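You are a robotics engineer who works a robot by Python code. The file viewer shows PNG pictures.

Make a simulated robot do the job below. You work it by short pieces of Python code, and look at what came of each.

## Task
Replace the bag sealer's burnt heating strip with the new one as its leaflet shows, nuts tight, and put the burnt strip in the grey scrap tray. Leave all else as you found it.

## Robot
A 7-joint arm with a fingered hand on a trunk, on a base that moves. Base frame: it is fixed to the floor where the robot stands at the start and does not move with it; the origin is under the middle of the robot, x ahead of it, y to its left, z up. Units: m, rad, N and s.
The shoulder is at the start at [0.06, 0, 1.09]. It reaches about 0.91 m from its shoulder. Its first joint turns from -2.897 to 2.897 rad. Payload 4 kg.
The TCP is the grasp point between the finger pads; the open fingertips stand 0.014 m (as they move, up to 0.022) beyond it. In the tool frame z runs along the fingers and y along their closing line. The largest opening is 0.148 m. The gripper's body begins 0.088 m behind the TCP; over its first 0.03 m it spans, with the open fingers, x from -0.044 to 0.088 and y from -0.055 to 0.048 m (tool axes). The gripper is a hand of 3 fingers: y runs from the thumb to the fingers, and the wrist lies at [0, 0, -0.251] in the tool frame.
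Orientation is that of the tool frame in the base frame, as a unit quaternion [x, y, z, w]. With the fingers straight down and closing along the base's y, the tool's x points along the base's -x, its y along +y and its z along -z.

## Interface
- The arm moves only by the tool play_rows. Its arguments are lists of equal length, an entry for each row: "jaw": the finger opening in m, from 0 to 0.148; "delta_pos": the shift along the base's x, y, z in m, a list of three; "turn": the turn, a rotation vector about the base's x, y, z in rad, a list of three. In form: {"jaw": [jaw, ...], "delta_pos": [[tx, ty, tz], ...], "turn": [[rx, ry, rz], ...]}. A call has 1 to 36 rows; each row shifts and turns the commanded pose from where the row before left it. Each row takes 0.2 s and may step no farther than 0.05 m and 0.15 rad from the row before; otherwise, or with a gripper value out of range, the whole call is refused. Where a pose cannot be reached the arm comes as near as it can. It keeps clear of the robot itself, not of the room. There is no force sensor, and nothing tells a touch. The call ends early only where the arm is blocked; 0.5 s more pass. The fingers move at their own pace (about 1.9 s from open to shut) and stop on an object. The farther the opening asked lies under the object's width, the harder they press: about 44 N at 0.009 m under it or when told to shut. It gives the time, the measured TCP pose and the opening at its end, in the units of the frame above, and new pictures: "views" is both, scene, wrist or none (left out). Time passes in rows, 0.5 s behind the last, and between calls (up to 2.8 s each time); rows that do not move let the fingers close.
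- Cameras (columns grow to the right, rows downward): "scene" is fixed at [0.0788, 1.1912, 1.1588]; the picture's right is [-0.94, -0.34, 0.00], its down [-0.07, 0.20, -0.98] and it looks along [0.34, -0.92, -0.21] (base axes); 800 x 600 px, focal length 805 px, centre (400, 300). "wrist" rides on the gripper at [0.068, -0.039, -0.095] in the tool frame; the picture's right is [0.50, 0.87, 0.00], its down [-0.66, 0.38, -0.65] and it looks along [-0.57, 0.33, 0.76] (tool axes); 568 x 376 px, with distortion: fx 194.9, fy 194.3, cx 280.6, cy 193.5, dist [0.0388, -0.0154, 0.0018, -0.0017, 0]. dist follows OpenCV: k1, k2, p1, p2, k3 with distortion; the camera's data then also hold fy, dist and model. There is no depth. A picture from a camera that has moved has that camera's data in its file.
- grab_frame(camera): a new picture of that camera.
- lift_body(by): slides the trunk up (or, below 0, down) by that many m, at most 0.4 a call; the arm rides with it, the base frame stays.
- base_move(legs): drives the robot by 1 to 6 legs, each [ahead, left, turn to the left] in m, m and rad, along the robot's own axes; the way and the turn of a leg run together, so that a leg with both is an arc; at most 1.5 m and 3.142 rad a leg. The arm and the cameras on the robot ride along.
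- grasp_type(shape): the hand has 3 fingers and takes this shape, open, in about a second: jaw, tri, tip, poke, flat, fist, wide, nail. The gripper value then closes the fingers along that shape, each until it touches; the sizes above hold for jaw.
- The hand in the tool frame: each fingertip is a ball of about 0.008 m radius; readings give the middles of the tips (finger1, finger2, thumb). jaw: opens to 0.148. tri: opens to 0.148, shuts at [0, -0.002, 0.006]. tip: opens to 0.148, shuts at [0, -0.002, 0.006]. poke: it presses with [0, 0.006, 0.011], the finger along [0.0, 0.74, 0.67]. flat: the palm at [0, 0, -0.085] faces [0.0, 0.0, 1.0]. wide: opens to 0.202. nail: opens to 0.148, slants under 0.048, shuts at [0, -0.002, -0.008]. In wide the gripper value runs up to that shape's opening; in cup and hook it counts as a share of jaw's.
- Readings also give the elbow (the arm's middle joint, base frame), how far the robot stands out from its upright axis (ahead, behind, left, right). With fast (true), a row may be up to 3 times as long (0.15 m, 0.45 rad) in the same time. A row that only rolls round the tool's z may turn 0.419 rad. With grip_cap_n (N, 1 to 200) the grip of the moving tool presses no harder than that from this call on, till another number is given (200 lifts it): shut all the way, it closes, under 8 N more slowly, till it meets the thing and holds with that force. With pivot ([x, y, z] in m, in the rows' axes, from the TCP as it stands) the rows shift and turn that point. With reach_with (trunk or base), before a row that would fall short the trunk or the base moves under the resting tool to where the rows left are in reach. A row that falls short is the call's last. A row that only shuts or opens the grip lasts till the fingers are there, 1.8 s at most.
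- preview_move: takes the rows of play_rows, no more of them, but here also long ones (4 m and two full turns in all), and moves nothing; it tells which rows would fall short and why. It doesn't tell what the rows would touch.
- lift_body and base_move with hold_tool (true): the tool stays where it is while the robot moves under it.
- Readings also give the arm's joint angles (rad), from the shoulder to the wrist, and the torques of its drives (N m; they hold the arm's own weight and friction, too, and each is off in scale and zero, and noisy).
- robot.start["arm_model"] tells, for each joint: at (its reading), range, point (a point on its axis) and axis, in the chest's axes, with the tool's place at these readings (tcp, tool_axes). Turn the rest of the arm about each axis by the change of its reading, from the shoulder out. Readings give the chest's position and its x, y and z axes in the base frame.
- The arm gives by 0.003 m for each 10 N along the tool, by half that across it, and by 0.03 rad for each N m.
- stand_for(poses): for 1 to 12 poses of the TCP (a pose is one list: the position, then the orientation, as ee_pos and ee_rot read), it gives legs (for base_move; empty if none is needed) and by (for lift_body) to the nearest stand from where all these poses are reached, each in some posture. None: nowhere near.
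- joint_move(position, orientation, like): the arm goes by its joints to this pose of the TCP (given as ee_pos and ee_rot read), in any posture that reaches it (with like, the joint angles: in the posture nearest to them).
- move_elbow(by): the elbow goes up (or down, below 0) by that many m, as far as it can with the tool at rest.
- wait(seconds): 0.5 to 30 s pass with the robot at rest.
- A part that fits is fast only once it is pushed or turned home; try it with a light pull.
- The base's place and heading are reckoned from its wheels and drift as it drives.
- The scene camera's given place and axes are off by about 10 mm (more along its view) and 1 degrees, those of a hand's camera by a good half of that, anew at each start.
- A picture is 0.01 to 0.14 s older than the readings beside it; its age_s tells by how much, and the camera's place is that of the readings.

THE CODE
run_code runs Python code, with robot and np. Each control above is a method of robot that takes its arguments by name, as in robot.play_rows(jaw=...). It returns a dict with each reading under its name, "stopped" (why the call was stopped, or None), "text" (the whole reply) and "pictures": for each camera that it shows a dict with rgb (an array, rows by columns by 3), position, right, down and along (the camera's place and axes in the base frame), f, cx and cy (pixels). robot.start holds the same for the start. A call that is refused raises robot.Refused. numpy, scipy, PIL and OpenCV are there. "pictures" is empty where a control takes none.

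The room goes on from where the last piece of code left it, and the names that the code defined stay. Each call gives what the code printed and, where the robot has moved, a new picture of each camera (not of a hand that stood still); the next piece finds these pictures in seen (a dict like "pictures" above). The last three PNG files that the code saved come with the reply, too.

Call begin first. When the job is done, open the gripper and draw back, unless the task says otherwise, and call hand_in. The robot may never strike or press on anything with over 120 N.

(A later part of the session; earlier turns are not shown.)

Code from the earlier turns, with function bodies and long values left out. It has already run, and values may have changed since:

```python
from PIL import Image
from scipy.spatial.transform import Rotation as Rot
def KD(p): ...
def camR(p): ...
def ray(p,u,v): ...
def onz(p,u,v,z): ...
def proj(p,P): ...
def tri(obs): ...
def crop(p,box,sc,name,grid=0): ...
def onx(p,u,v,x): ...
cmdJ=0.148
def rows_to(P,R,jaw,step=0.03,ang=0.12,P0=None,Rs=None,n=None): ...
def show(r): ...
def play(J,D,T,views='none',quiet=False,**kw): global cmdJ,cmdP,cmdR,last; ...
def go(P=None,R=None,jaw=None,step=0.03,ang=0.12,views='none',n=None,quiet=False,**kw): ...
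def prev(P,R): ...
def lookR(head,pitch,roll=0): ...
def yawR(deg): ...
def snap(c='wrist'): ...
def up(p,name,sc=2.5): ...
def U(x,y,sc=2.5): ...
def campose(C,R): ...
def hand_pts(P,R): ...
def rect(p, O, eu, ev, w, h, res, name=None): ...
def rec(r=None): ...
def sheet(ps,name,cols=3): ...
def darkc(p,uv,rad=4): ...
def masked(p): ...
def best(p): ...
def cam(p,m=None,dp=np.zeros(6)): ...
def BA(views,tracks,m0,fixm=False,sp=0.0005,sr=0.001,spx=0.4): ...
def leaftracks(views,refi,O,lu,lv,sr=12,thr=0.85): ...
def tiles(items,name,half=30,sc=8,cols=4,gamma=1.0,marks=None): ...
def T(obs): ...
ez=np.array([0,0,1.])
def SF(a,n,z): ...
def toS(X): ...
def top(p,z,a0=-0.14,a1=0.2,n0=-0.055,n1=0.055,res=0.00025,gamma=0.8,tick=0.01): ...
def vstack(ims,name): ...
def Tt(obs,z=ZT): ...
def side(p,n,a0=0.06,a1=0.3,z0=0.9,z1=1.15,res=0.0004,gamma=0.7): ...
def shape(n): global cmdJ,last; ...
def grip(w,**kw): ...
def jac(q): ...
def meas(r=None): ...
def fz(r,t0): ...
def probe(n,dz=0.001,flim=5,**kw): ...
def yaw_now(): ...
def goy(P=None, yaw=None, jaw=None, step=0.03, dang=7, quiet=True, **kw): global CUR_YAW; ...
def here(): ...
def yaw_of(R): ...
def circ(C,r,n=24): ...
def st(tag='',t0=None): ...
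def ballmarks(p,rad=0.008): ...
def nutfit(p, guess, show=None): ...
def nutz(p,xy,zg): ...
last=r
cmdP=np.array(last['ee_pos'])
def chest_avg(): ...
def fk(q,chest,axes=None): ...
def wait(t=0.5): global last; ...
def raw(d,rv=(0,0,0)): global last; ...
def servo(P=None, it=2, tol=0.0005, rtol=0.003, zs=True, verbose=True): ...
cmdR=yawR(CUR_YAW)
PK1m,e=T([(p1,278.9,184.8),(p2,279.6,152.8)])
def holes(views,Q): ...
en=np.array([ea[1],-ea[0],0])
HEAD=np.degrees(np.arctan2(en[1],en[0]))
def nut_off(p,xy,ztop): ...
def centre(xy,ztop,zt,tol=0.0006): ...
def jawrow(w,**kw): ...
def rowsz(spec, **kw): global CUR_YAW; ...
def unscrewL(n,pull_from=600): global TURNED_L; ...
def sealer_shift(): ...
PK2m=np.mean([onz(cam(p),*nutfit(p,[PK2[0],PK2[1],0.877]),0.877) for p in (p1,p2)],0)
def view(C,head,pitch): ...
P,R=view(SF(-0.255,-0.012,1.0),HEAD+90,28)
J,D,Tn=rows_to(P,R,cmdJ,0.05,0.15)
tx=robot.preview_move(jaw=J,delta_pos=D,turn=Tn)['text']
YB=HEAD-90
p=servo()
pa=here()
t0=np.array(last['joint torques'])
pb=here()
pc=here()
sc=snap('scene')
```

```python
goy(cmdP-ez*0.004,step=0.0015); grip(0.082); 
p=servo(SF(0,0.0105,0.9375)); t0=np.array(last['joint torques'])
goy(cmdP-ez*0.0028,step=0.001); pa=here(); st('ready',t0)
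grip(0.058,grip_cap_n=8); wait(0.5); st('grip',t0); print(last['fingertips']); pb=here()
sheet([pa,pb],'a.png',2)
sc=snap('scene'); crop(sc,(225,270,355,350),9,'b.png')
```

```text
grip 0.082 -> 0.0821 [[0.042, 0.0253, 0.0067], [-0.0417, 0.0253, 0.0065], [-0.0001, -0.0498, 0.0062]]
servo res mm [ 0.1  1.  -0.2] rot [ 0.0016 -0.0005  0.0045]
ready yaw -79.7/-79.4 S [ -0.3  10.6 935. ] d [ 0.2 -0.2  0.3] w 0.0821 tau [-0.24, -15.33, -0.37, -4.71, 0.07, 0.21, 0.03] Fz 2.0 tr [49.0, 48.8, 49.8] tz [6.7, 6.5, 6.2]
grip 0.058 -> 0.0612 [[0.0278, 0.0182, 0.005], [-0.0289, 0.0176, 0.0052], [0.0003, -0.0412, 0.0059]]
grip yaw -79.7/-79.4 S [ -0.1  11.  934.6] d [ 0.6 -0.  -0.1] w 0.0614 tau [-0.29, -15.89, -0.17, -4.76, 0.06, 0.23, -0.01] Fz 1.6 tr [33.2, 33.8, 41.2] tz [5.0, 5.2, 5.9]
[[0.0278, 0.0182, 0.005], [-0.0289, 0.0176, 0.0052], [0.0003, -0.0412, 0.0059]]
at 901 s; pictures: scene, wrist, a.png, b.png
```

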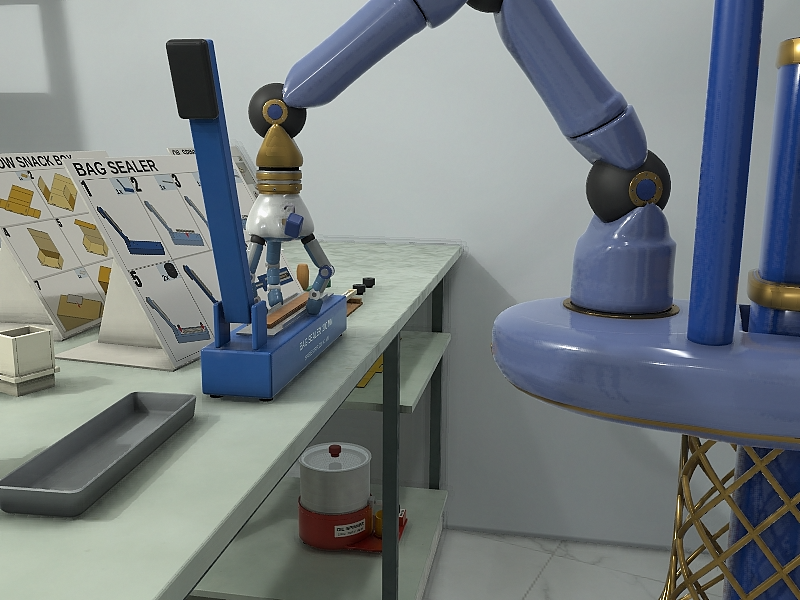

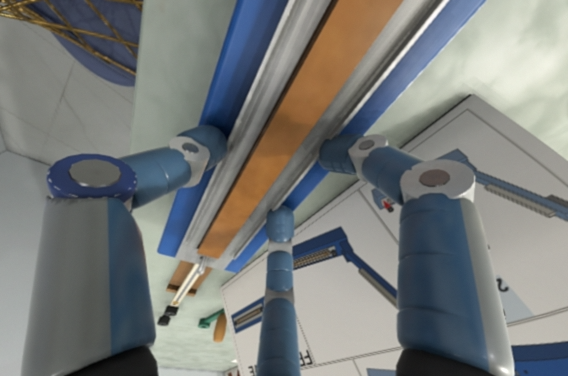

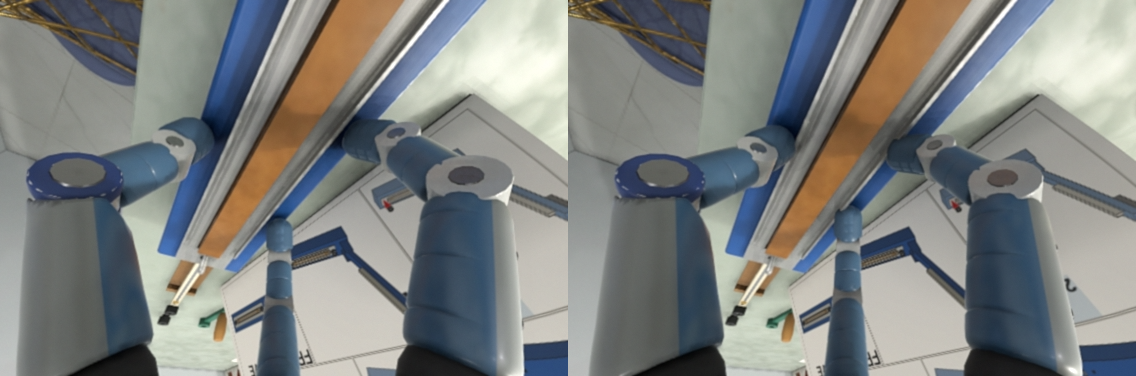

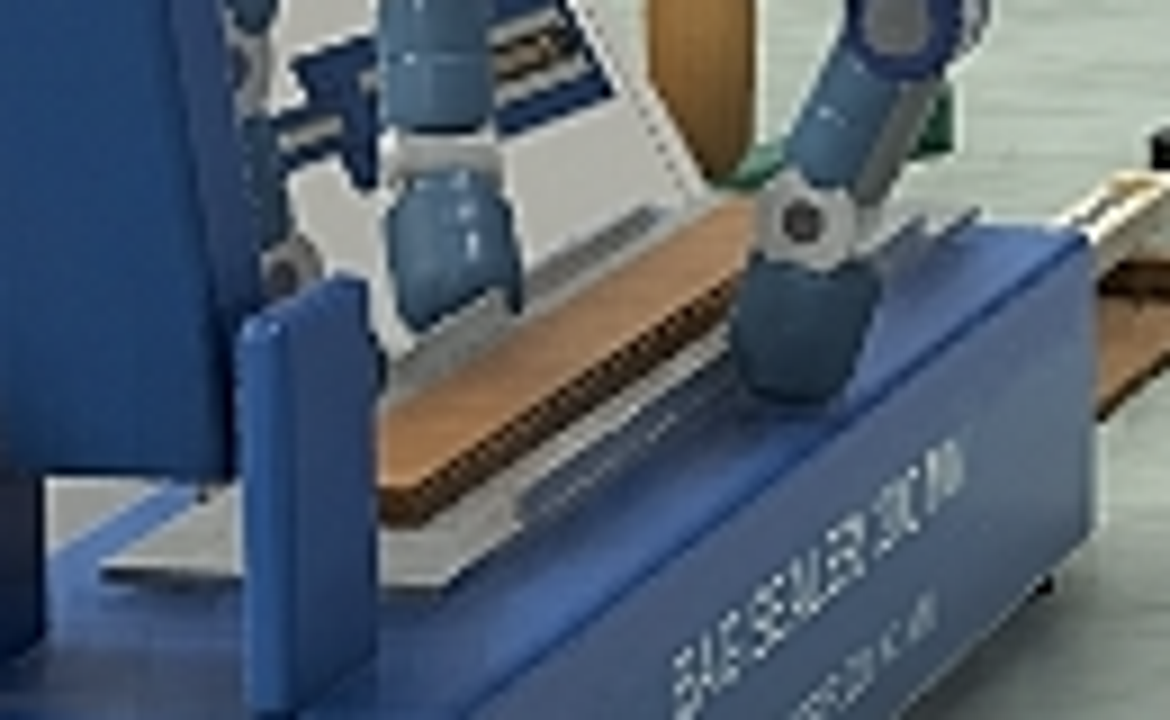

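```python
goy(cmdP+ez*0.007,step=0.0015); pc=here(); st('lift',t0); print(last['fingertips']); wait(2); pd_=here()
sheet([pc,pd_],'a.png',2)
sc=snap('scene'); crop(sc,(225,270,355,350),9,'b.png')
```

```text
lift yaw -79.7/-79.4 S [ -0.5  11.6 942.2] d [ 1.2 -0.3  0.5] w 0.0614 tau [-0.22, -16.53, -0.29, -5.57, 0.03, 0.11, 0.03] Fz -1.0 tr [35.2, 33.6, 41.3] tz [4.9, 5.3, 6.2]
[[0.03, 0.0185, 0.0049], [-0.0289, 0.0171, 0.0053], [0.0, -0.0413, 0.0062]]
at 905 s; pictures: scene, wrist, a.png, b.png
```

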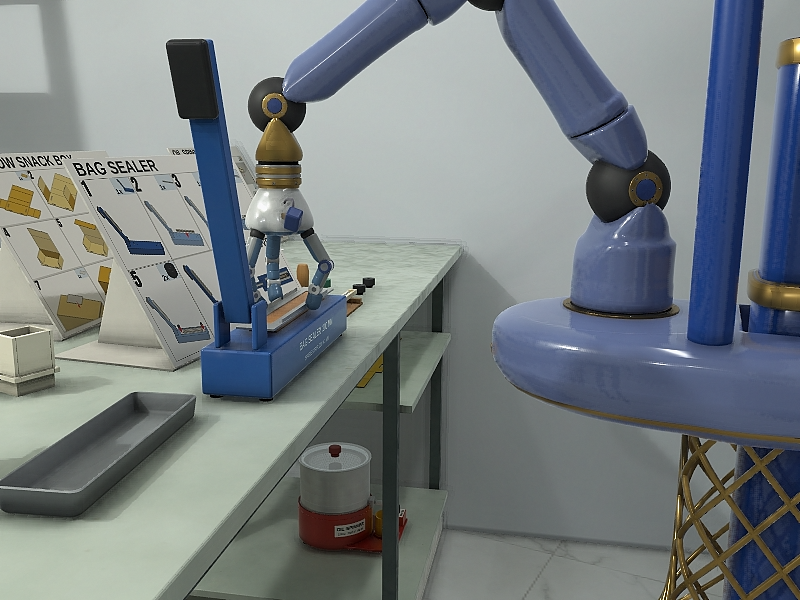

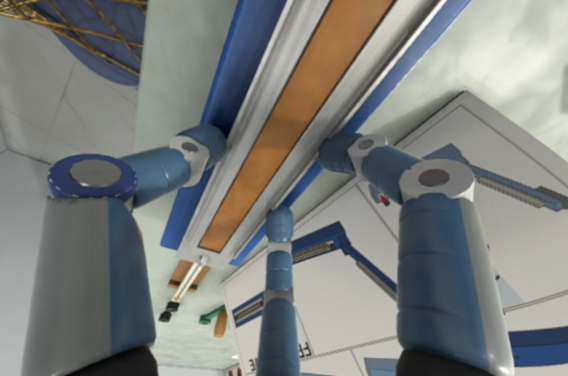

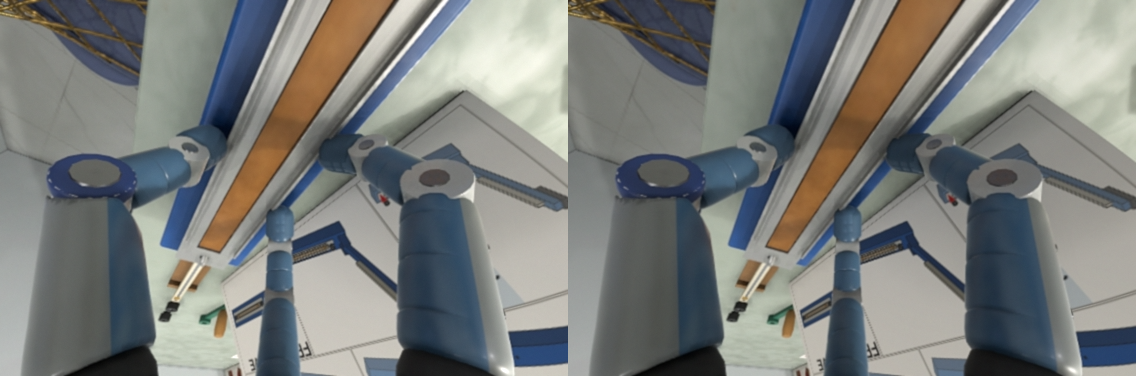

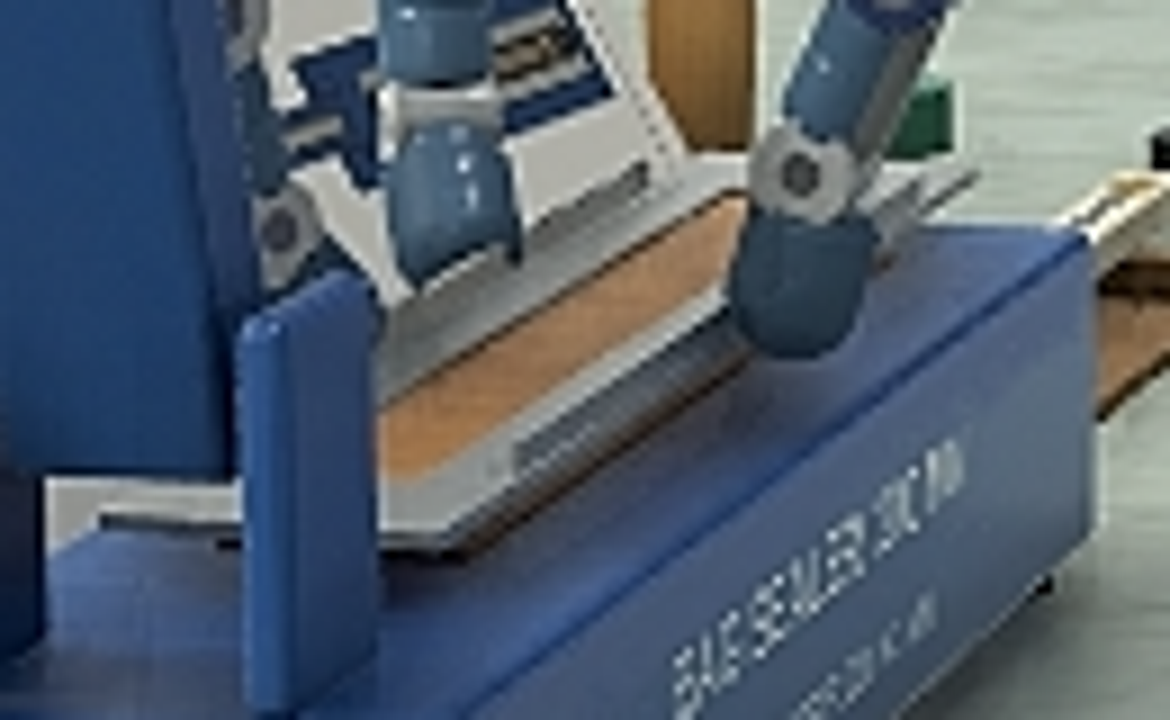

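```python
goy(cmdP-ez*0.0065,step=0.0015); grip(0.082); goy(cmdP+ez*0.05,step=0.01)
goy(SF(-0.2,0,1.0),-21,jaw=0.04)
def pick_nut(xy,zt=0.877,zg=0.8775,cap=15):
    goy([xy[0],xy[1],0.94],jaw=0.04); goy([xy[0],xy[1],0.90],step=0.015); p=servo(it=1,verbose=False)
    o,X=nut_off(p,xy,zt); print('nut at',X,'off',np.round(o*1e3,1))
    assert np.linalg.norm(o)<0.008
    goy([X[0],X[1],0.884],step=0.008); p=servo(it=1,verbose=False); o,X=nut_off(p,X,zt); print('off',np.round(o*1e3,1))
    if np.linalg.norm(o)>0.0005: raw([o[0],o[1],0])
    goy([cmdP[0],cmdP[1],zg],step=0.004); grip(0.0,grip_cap_n=cap); goy(cmdP+ez*0.02,step=0.005); return here()
def probe_q(n,dz=0.001,flim=2.5):
    t0=None
    for i in range(n):
        r=goy(cmdP-ez*dz)
        if t0 is None: t0=np.array(r['joint torques'])
        F=fz(r,t0)
        if F>flim: break
    print('probe: cmdz %.1f z %.1f F %.1f steps %d'%(cmdP[2]*1e3,meas()[0][2]*1e3,F,i+1)); return F
def put_nut(xy):
    goy([cmdP[0],cmdP[1],0.93],step=0.015); goy([xy[0],xy[1],0.93],step=0.025); goy([xy[0],xy[1],0.882],step=0.012); servo(it=1,verbose=False)
    probe_q(10); goy(cmdP+ez*0.0007); grip(0.04); p1=here(); goy(cmdP+ez*0.025,step=0.008); p2=here()
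    X=np.mean([onz(cam(p),*nutfit(p,[xy[0],xy[1],0.877]),0.877) for p in (p1,p2)],0); print('stands at',np.round(toS(X)*1e3,1)); return X,p2
p=pick_nut(PK1m); PK1m,p2=put_nut(SF(-0.235,-0.064,0))
p3=pick_nut(PK2m); PK2m,p4=put_nut(SF(-0.475,-0.064,0))
sheet([p,p2,p3,p4],'a.png',2)
```

```text
grip 0.082 -> 0.0826 [[0.0422, 0.0246, 0.0058], [-0.0427, 0.0257, 0.0058], [-0.0004, -0.0487, 0.0061]]
nut at [ 0.6884 -0.1917  0.877 ] off [-0.6  0. ]
off [-1.1 -1.1]
grip 0.0 -> 0.0205 [[0.0143, 0.0088, 0.0061], [-0.0147, 0.0082, 0.005], [0.0007, -0.0163, 0.0051]]
probe: cmdz 876.0 z 876.9 F 3.5 steps 6
grip 0.04 -> 0.0396 [[0.0233, 0.0141, 0.0059], [-0.0237, 0.0133, 0.0056], [-0.0002, -0.0267, 0.0061]]
stands at [-234.2  -63.2  877. ]
nut at [ 0.7002 -0.2666  0.877 ] off [-0.4 -1.2]
off [-0.8 -1.2]
grip 0.0 -> 0.0216 [[0.0147, 0.0082, 0.0046], [-0.0138, 0.009, 0.0052], [0.0001, -0.0179, 0.0047]]
probe: cmdz 873.0 z 874.8 F 2.9 steps 9
grip 0.04 -> 0.039 [[0.0237, 0.0146, 0.0061], [-0.0245, 0.0141, 0.0057], [0.0003, -0.028, 0.0054]]
stands at [-478.5  -64.6  877. ]
at 966 s; pictures: scene, wrist, a.png
```

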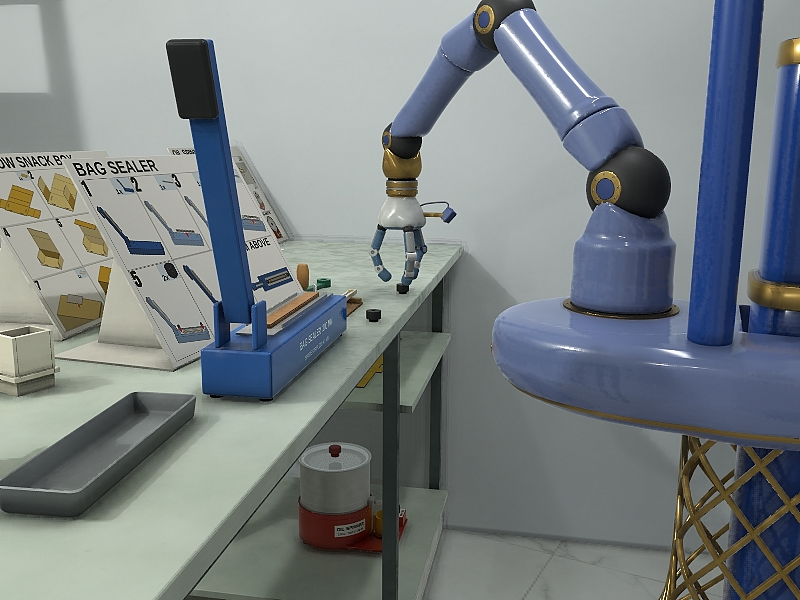

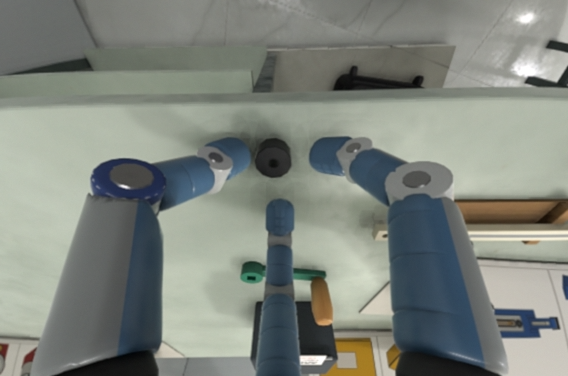

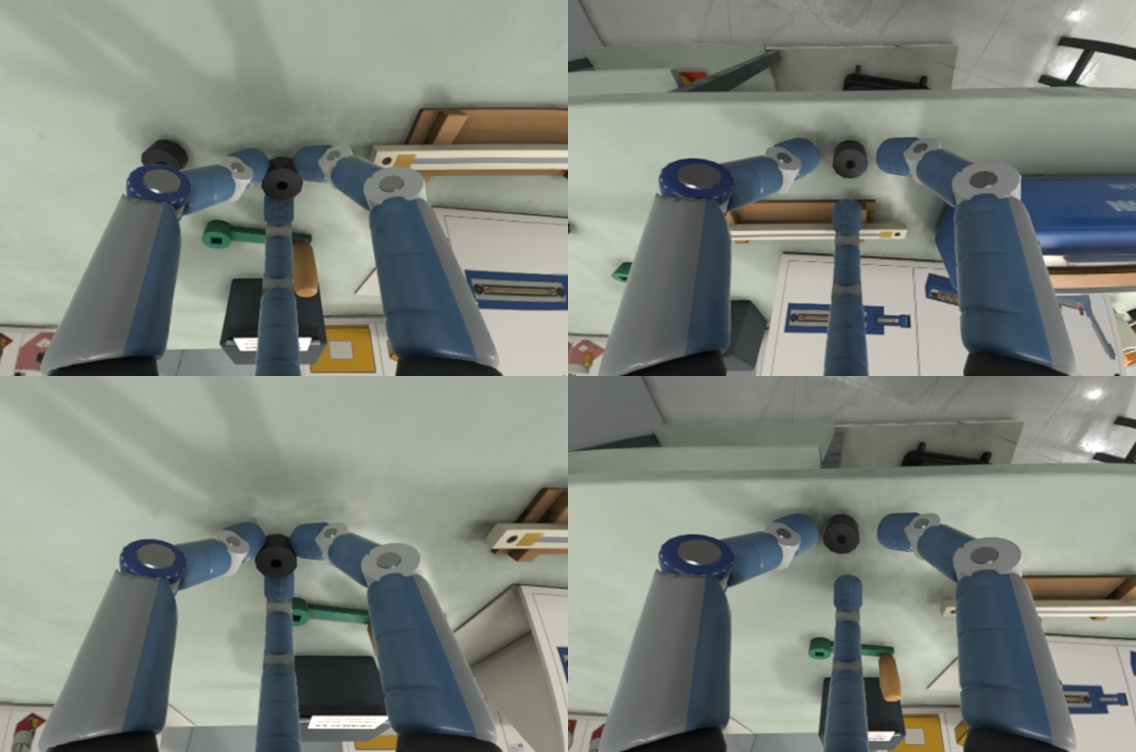

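```python
goy([cmdP[0],cmdP[1],0.99]); goy(SF(-0.15,-0.02,1.0),-50); goy(SF(0,0.0105,0.99),YB,jaw=0.082); goy(SF(0,0.0105,0.945),step=0.012)
p=servo(SF(0,0.0105,0.939)); t0=np.array(last['joint torques'])
probe_q(7,flim=1.8); pa=here(); st('ready',t0)
grip(0.057,grip_cap_n=9); wait(0.5); st('grip',t0); print(last['fingertips']); pb=here()
for i in range(5):
    goy(cmdP+ez*0.005,step=0.0017); st('lift',t0)
    assert fz(last,t0)>-6
pc=here(); sheet([pa,pb,pc],'a.png',2)
sc=snap('scene'); crop(sc,(225,250,355,350),8,'b.png')
```

```text
servo res mm [-0.  -0.3 -0.7] rot [-0.0018 -0.0035  0.0043]
probe: cmdz 935.0 z 935.5 F 3.4 steps 4
ready yaw -79.7/-79.4 S [ -0.2  10.7 935.2] d [ 0.2 -0.1  0.2] w 0.0809 tau [-0.28, -15.05, -0.11, -4.61, 0.01, 0.04, 0.02] Fz 2.1 tr [48.5, 49.2, 48.6] tz [5.7, 6.1, 5.5]
grip 0.057 -> 0.0602 [[0.0283, 0.018, 0.0045], [-0.0286, 0.0174, 0.0046], [0.0001, -0.0409, 0.0061]]
grip yaw -79.7/-79.4 S [  0.3  11.  934.5] d [ 0.5  0.4 -0.5] w 0.0605 tau [-0.02, -16.12, 0.23, -4.54, 0.07, 0.13, 0.0] Fz 1.7 tr [33.5, 33.5, 40.9] tz [4.5, 4.6, 6.1]
[[0.0283, 0.018, 0.0045], [-0.0286, 0.0174, 0.0046], [0.0001, -0.0409, 0.0061]]
lift yaw -79.7/-79.4 S [  0.3  10.6 938.4] d [ 0.   0.3 -1.6] w 0.0604 tau [-0.29, -16.18, -0.09, -5.57, 0.01, 0.06, 0.02] Fz -1.1 tr [33.5, 33.5, 40.9] tz [4.5, 4.6, 6.1]
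lift yaw -79.7/-79.4 S [ -0.1  11.7 944. ] d [ 1.2  0.1 -1. ] w 0.0602 tau [-0.39, -16.45, 0.0, -5.91, 0.0, 0.14, 0.05] Fz -2.2 tr [32.9, 33.5, 40.9] tz [5.3, 4.6, 6.1]
lift yaw -79.7/-79.5 S [  0.6  10.7 950.5] d [0.1 0.6 0.5] w 0.0602 tau [-0.33, -16.5, 0.06, -5.63, 0.0, 0.2, -0.01] Fz -1.4 tr [32.9, 33.1, 40.9] tz [5.3, 5.0, 6.1]
lift yaw -79.7/-79.5 S [ -0.1  10.3 956. ] d [-0.2 -0.1  1. ] w 0.0575 tau [-0.3, -16.31, -0.08, -5.53, 0.02, 0.14, 0.0] Fz -1.1 tr [31.0, 30.1, 38.8] tz [3.3, 3.8, 6.1]
lift yaw -79.7/-79.6 S [  0.2  11.  960.4] d [0.5 0.3 0.4] w 0.0545 tau [-0.25, -16.22, 0.33, -5.51, 0.07, 0.04, -0.02] Fz -1.0 tr [33.7, 32.5, 36.7] tz [6.3, 5.9, 6.7]
at 986 s; pictures: scene, wrist, a.png, b.png
```

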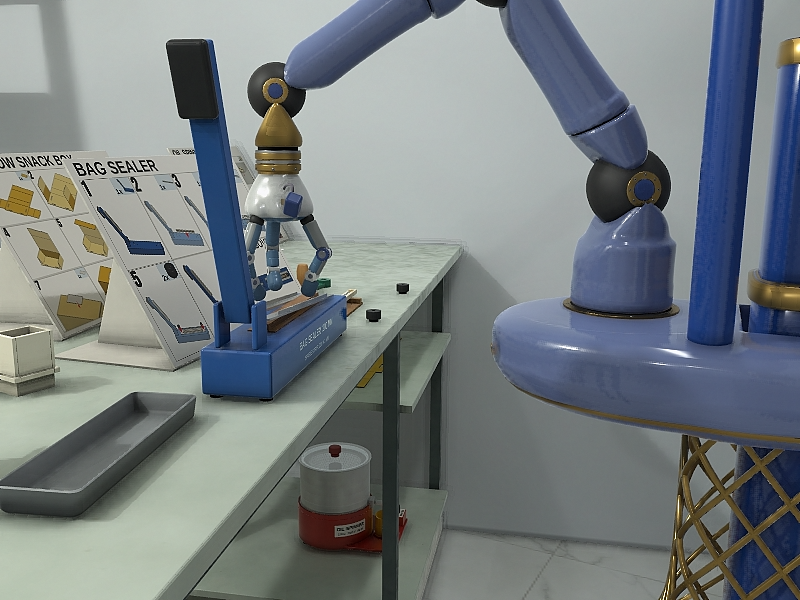

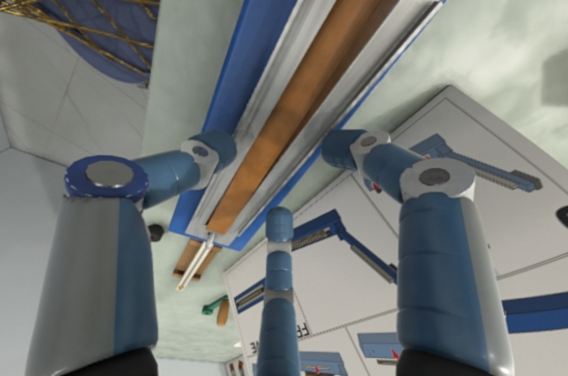

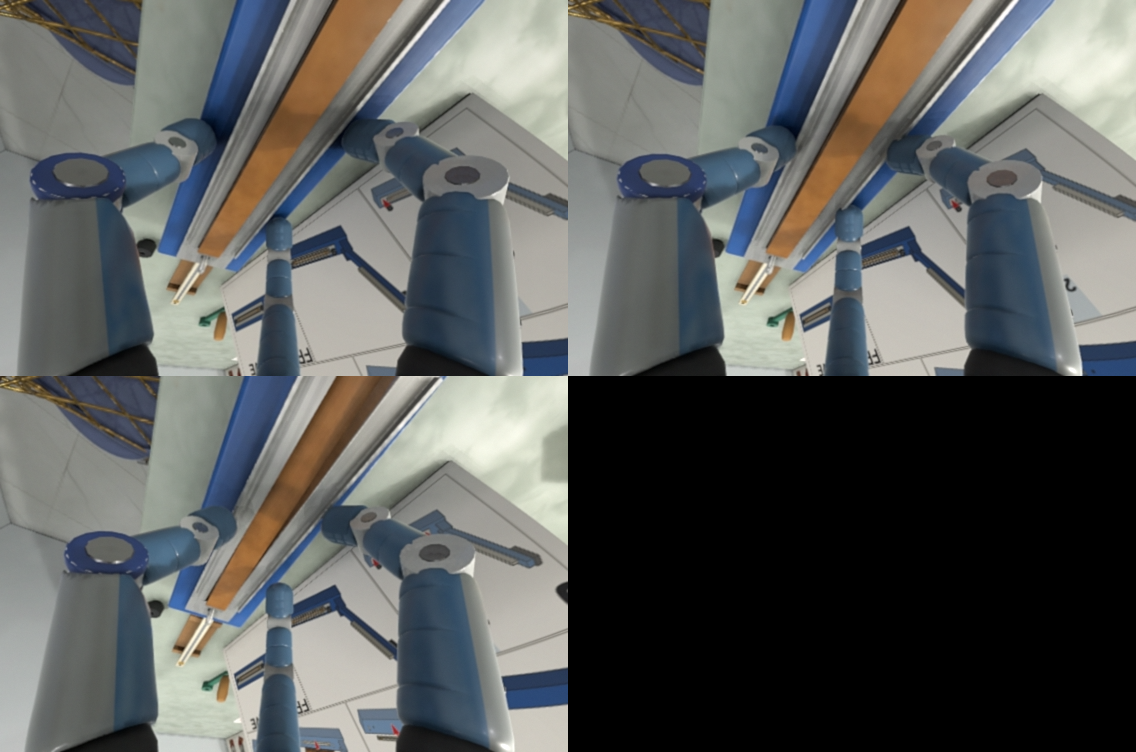

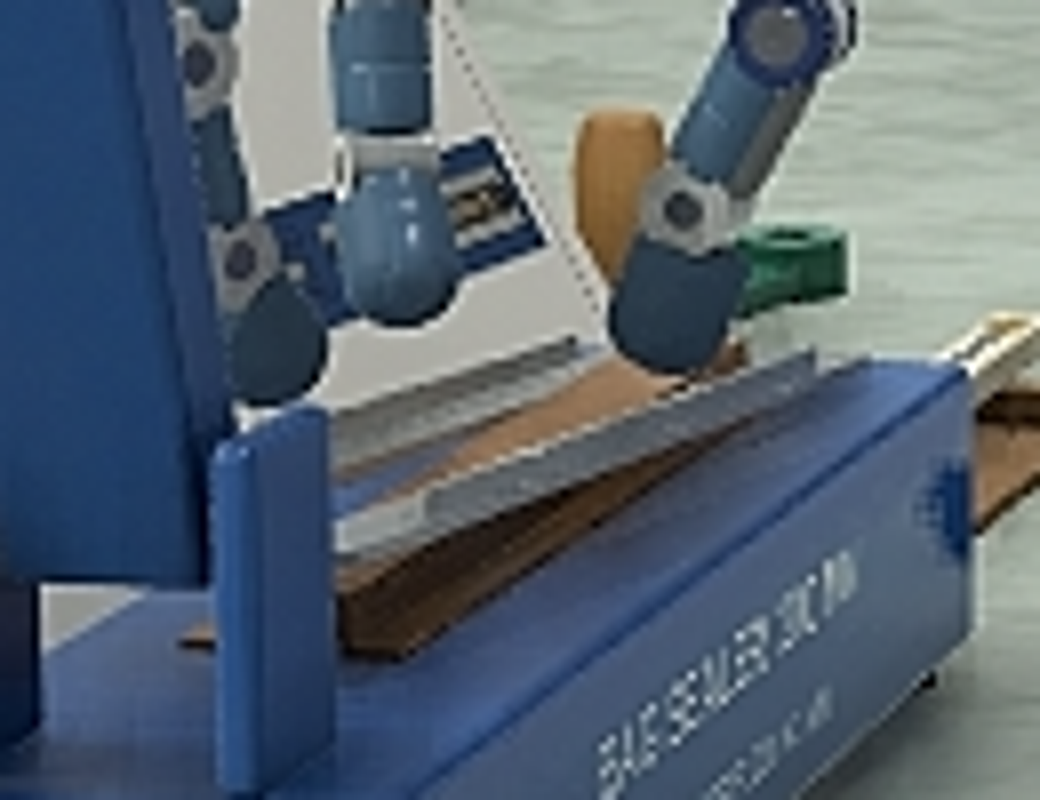

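```python
goy(cmdP+ez*0.03,step=0.01); grip(0.12)
FV=[]
for P,y in [(SF(-0.06,0.0,0.995),-21),(SF(-0.04,0,0.995),35),(SF(0.04,-0.01,0.995),-5),(SF(0.045,-0.0,0.995),30)]:
    goy(P,y); FV.append(here())
vstack([top(p,0.932) for p in FV],'a.png'); sheet(FV,'b.png',2)
```

```text
grip 0.12 -> 0.1188 [[0.0585, 0.0346, 0.0062], [-0.0584, 0.0326, 0.0058], [-0.0001, -0.0685, 0.0066]]
at 998 s; pictures: scene, wrist, a.png, b.png
```

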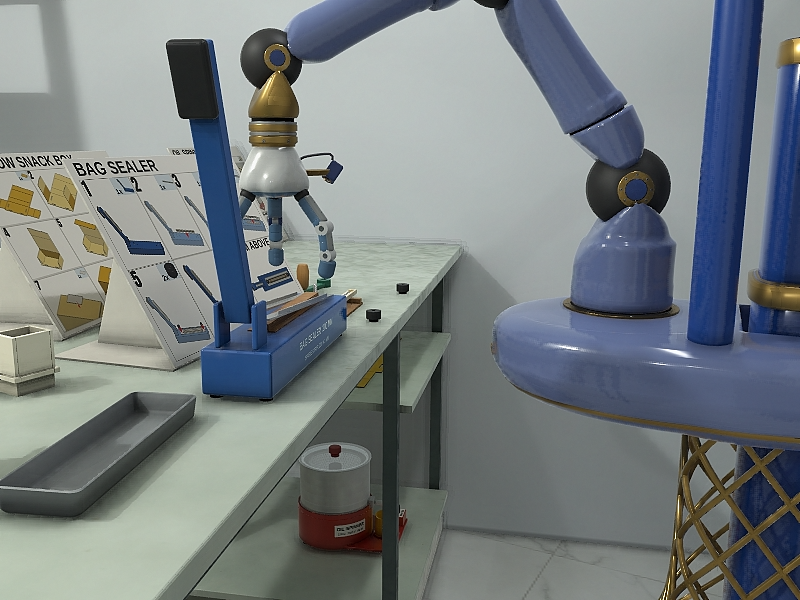

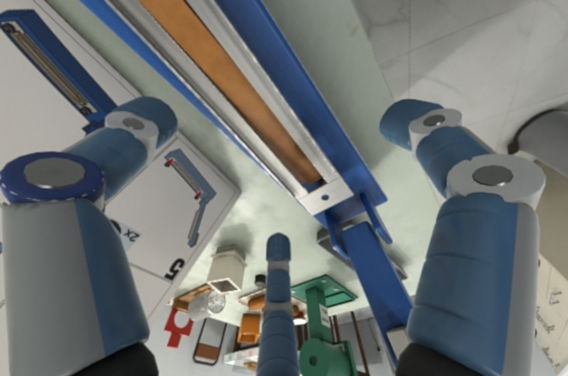

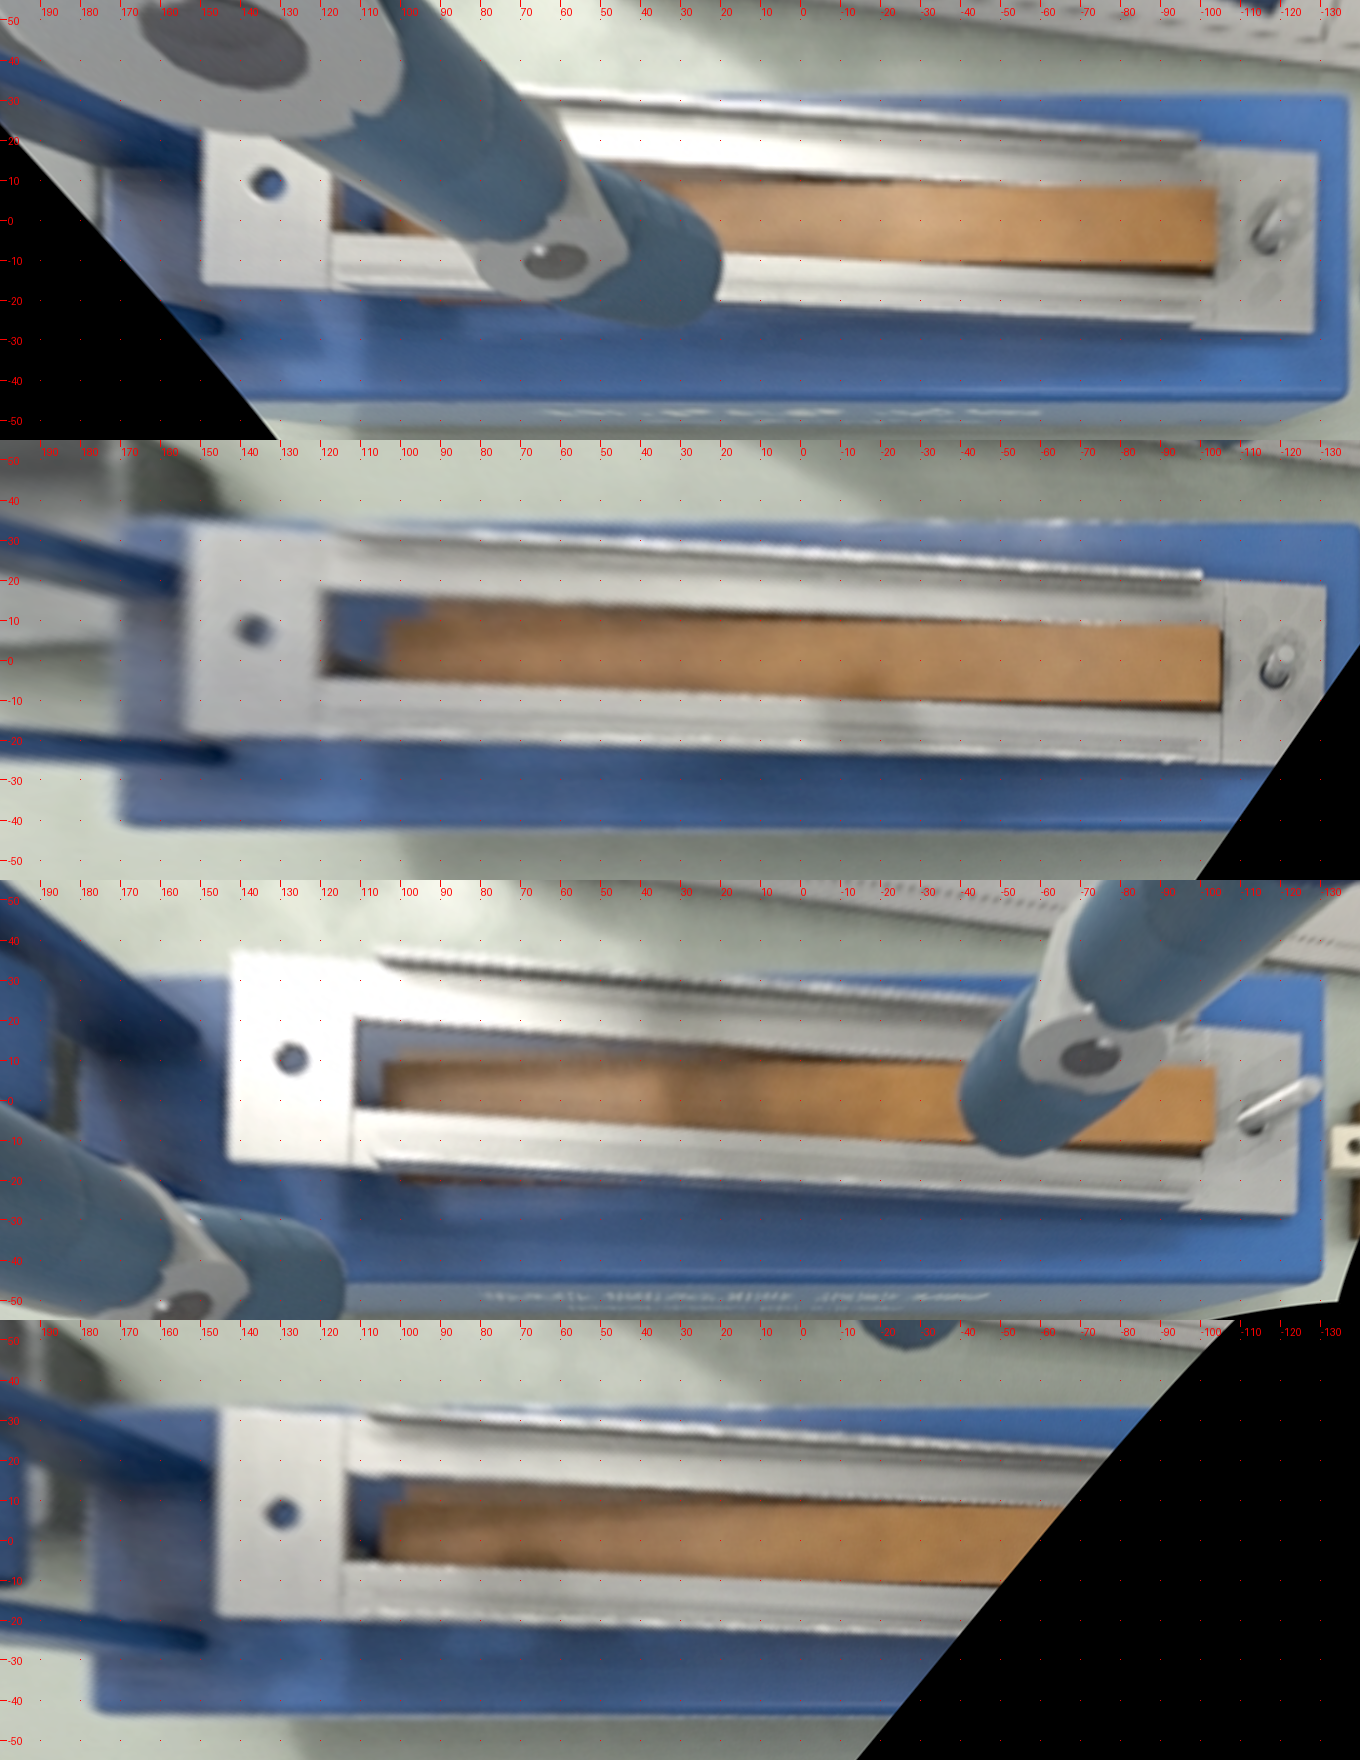

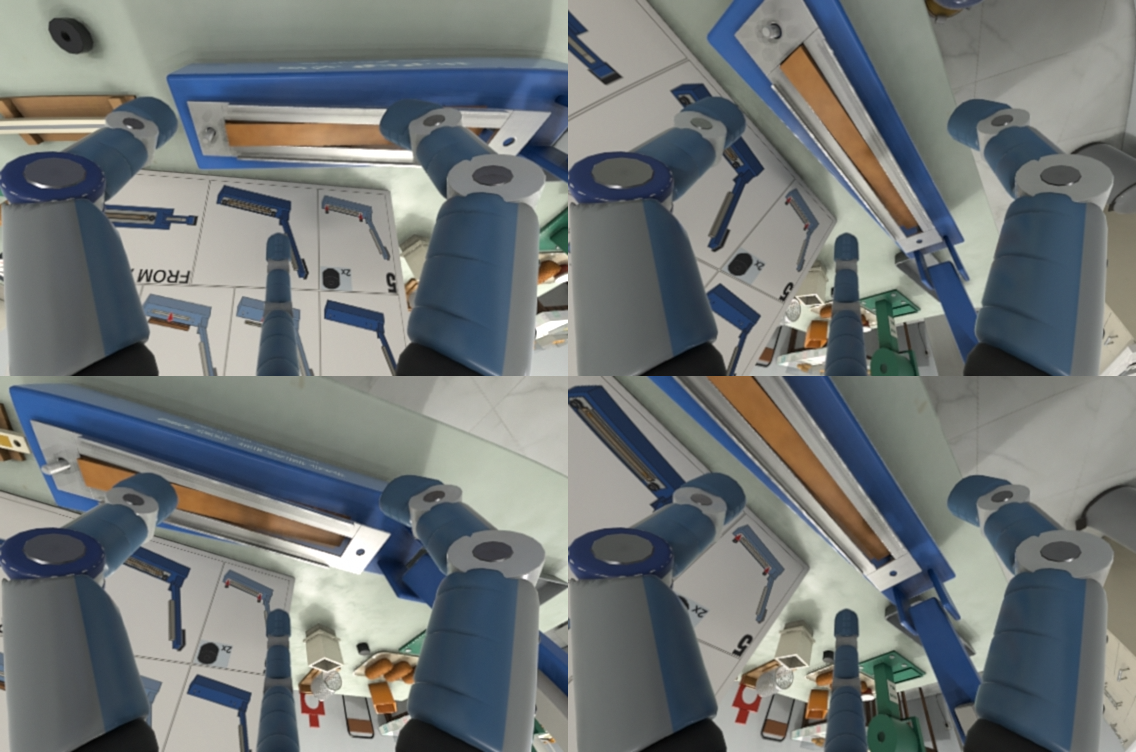

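```python
Z=0.932
print('left hole',Tt([(FV[0],133,9),(FV[1],136.5,7.5),(FV[2],127,10.5),(FV[3],129.5,6.7)],Z))
print('left near corner',Tt([(FV[0],149.5,-16),(FV[1],153.5,-17.8),(FV[2],143,-15.5),(FV[3],146,-19)],Z))
print('left far corner',Tt([(FV[1],153,33),(FV[2],142.3,37),(FV[3],145.5,32.5)],Z))
print('right near corner',Tt([(FV[0],-128.3,-28),(FV[2],-124,-28.5)],Z))
print('right far corner',Tt([(FV[0],-129.2,17),(FV[1],-131.5,18.5),(FV[2],-125.2,16.5)],Z))
print('right stud top',Tt([(FV[0],-123,3.5),(FV[1],-121,1.7),(FV[2],-127.5,4)],Z))
print('lip far right top',Tt([(FV[0],-99.5,21.5),(FV[1],-100.3,21.5)],Z))
```

```text
left hole (array([119.2,   3.4, 943.4]), [0.0003, 0.0005, 0.0004, 0.0006])
left near corner (array([133.8, -20.3, 943.9]), [0.0003, 0.0007, 0.0001, 0.0008])
left far corner (array([131.9,  26.4, 945.4]), [0.0004, 0.0005, 0.0008])
right near corner (array([-132.1,  -25.7,  923.4]), [0.0001, 0.0001])
right far corner (array([-133.3,   21.8,  923.5]), [0.0002, 0.0001, 0.0001])
right stud top (array([-119.7,   -0.4,  940. ]), [0.0, 0.0001, 0.0001])
lip far right top (array([-100.2,   22.6,  929.8]), [0.0002, 0.0002])
at 998 s; pictures: none, as the robot has not moved
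```

```python
goy(SF(0,0.011,0.99),YB,jaw=0.084)
Rt=Rot.from_rotvec(en*np.radians(4.5))*yawR(YB-1.07)
go(SF(0,0.0115,0.955),Rt,step=0.012); p=servo()
go(SF(-0.0005,0.0115,0.9400),Rt,step=0.004); p=servo(it=1); t0=np.array(last['joint torques']); st('ready')
grip(0.054,grip_cap_n=14); wait(0.5); st('grip',t0); print(last['fingertips']); pb=here()
sheet([p,pb],'a.png',2)
sc=snap('scene'); crop(sc,(225,250,355,350),8,'b.png')
```

```text
t 1003.0 pos [0.6059 0.2493 0.9538] err mm [ 0.9 -1.  -1.2] rerr [-0.002  0.003  0.006] w 0.0845 stop None
   q [-0.463, 0.496, -0.033, 1.721, 0.115, 0.915, 0.201] tau [0.02, -16.29, 0.33, -5.17, 0.11, 0.05, 0.0] elbow [0.3537, 0.1166, 1.3715]
servo res mm [1.3 0.8 0.8] rot [-0.0015  0.0036  0.0048]
t 1006.6 pos [0.6045 0.2494 0.9426] err mm [-0.6 -0.4  2.6] rerr [-0.002  0.003  0.006] w 0.0845 stop None
   q [-0.461, 0.515, -0.03, 1.731, 0.117, 0.883, 0.199] tau [-0.18, -16.11, 0.16, -5.0, 0.09, 0.04, 0.0] elbow [0.3573, 0.1153, 1.365]
servo res mm [ 0.7  0.7 -0.3] rot [ 0.0013 -0.0045 -0.0051]
ready yaw -79.7/-81.0 S [  0.2  11.7 939.1] d [ 0.   0.7 -0.9] w 0.0845 tau [-0.31, -16.04, 0.07, -5.25, 0.09, 0.08, 0.02]  tr [49.6, 49.5, 51.3] tz [6.7, 5.4, 6.2]
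grip 0.054 -> 0.0581 [[0.0238, 0.0168, 0.0042], [-0.0243, 0.017, 0.0035], [0.0005, -0.041, 0.0064]]
grip yaw -79.7/-80.9 S [  0.3  12.2 939.4] d [ 0.6  1.  -0.6] w 0.0585 tau [-0.39, -15.81, 0.3, -4.98, 0.13, 0.11, 0.08] Fz 0.8 tr [29.4, 28.5, 42.7] tz [4.2, 4.3, 5.9]
[[0.0247, 0.016, 0.0042], [-0.0236, 0.016, 0.0043], [0.0002, -0.0427, 0.0059]]
at 1011 s; pictures: scene, wrist, a.png, b.png
```

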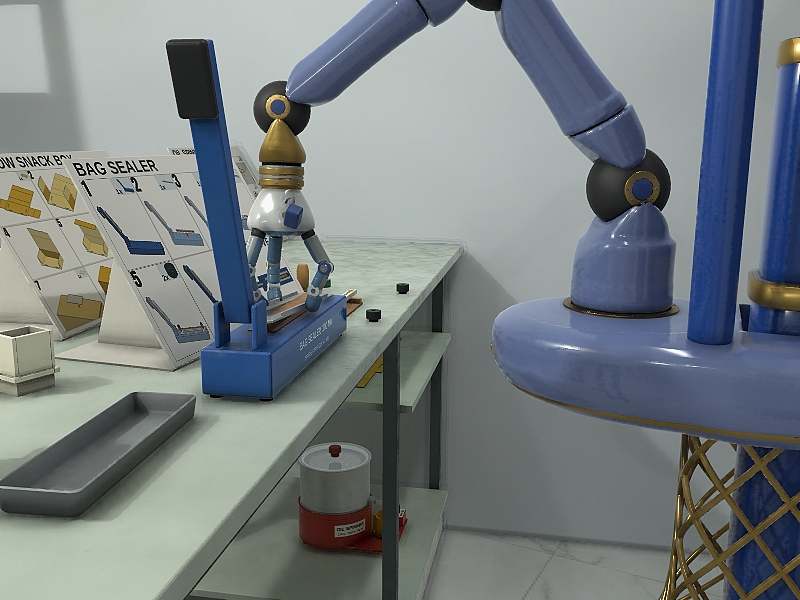

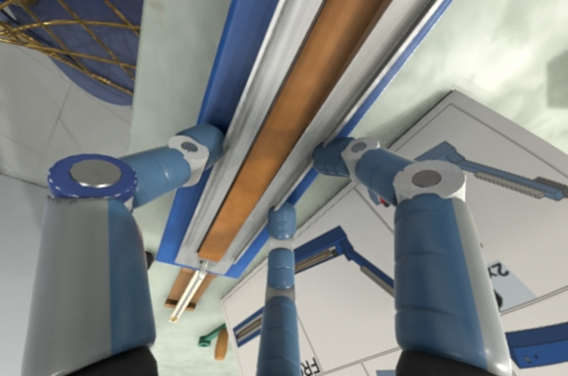

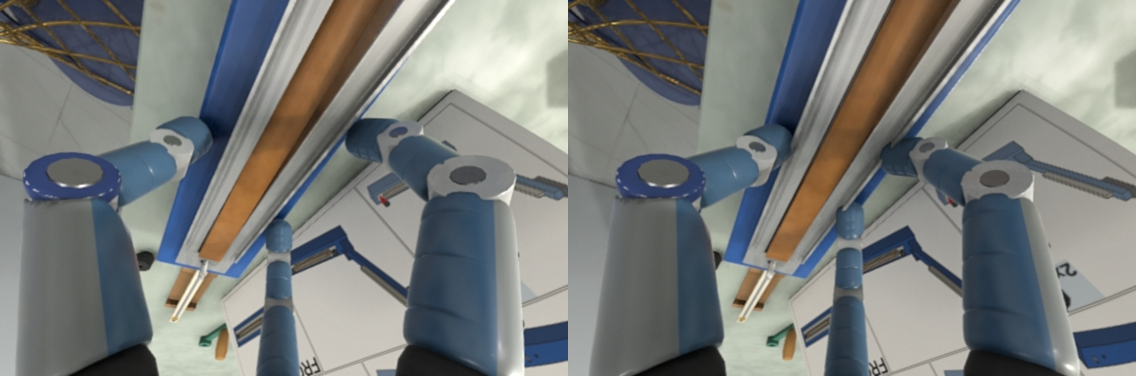

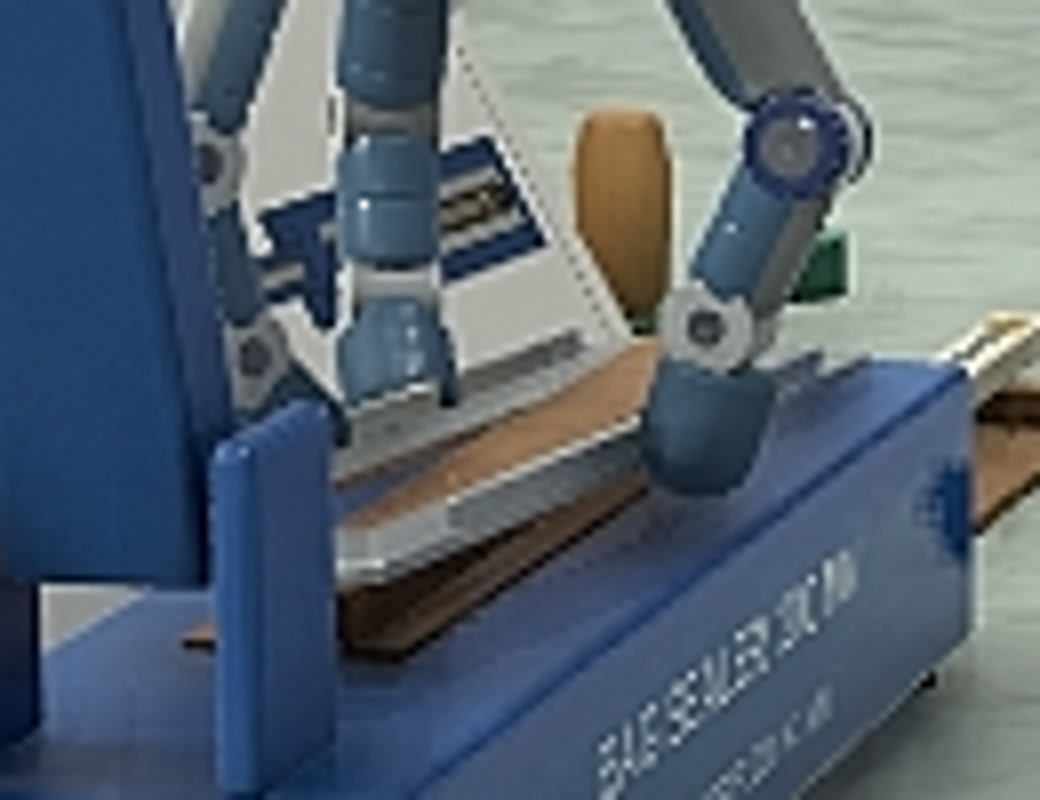

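```python
def scrow(ims,box,sc,name,cols=3):
    w,h=(box[2]-box[0])*sc,(box[3]-box[1])*sc; S=Image.new('RGB',(w*cols,h*((len(ims)+cols-1)//cols)))
    for i,p in enumerate(ims): S.paste(Image.fromarray(p['rgb']).crop(box).resize((w,h),Image.BICUBIC),((i%cols)*w,(i//cols)*h))
    S.save(name)
ims=[];ps=[]
for tl in (3.3,2.2):
    go(cmdP+ez*0.004,Rot.from_rotvec(en*np.radians(tl))*yawR(YB-1.07),step=0.0015,quiet=True); st('lift',t0); ims.append(snap('scene')); ps.append(here())
scrow(ims,(225,250,355,350),6,'a.png',2); sheet(ps,'b.png',2)
```

```text
lift yaw -79.7/-80.7 S [  0.2  12.7 942.6] d [ 1.1  0.9 -1.4] w 0.0589 tau [-0.41, -16.22, -0.16, -5.45, 0.12, 0.23, 0.09] Fz -0.6 tr [29.2, 28.5, 42.7] tz [4.1, 4.3, 5.9]
lift yaw -79.7/-80.6 S [  0.   12.7 946.3] d [ 1.1  0.7 -1.7] w 0.0585 tau [-0.19, -16.67, 0.02, -5.77, 0.06, 0.14, 0.06] Fz -1.7 tr [29.2, 29.8, 42.7] tz [4.1, 3.9, 5.9]
at 1014 s; pictures: scene, wrist, a.png, b.png
```

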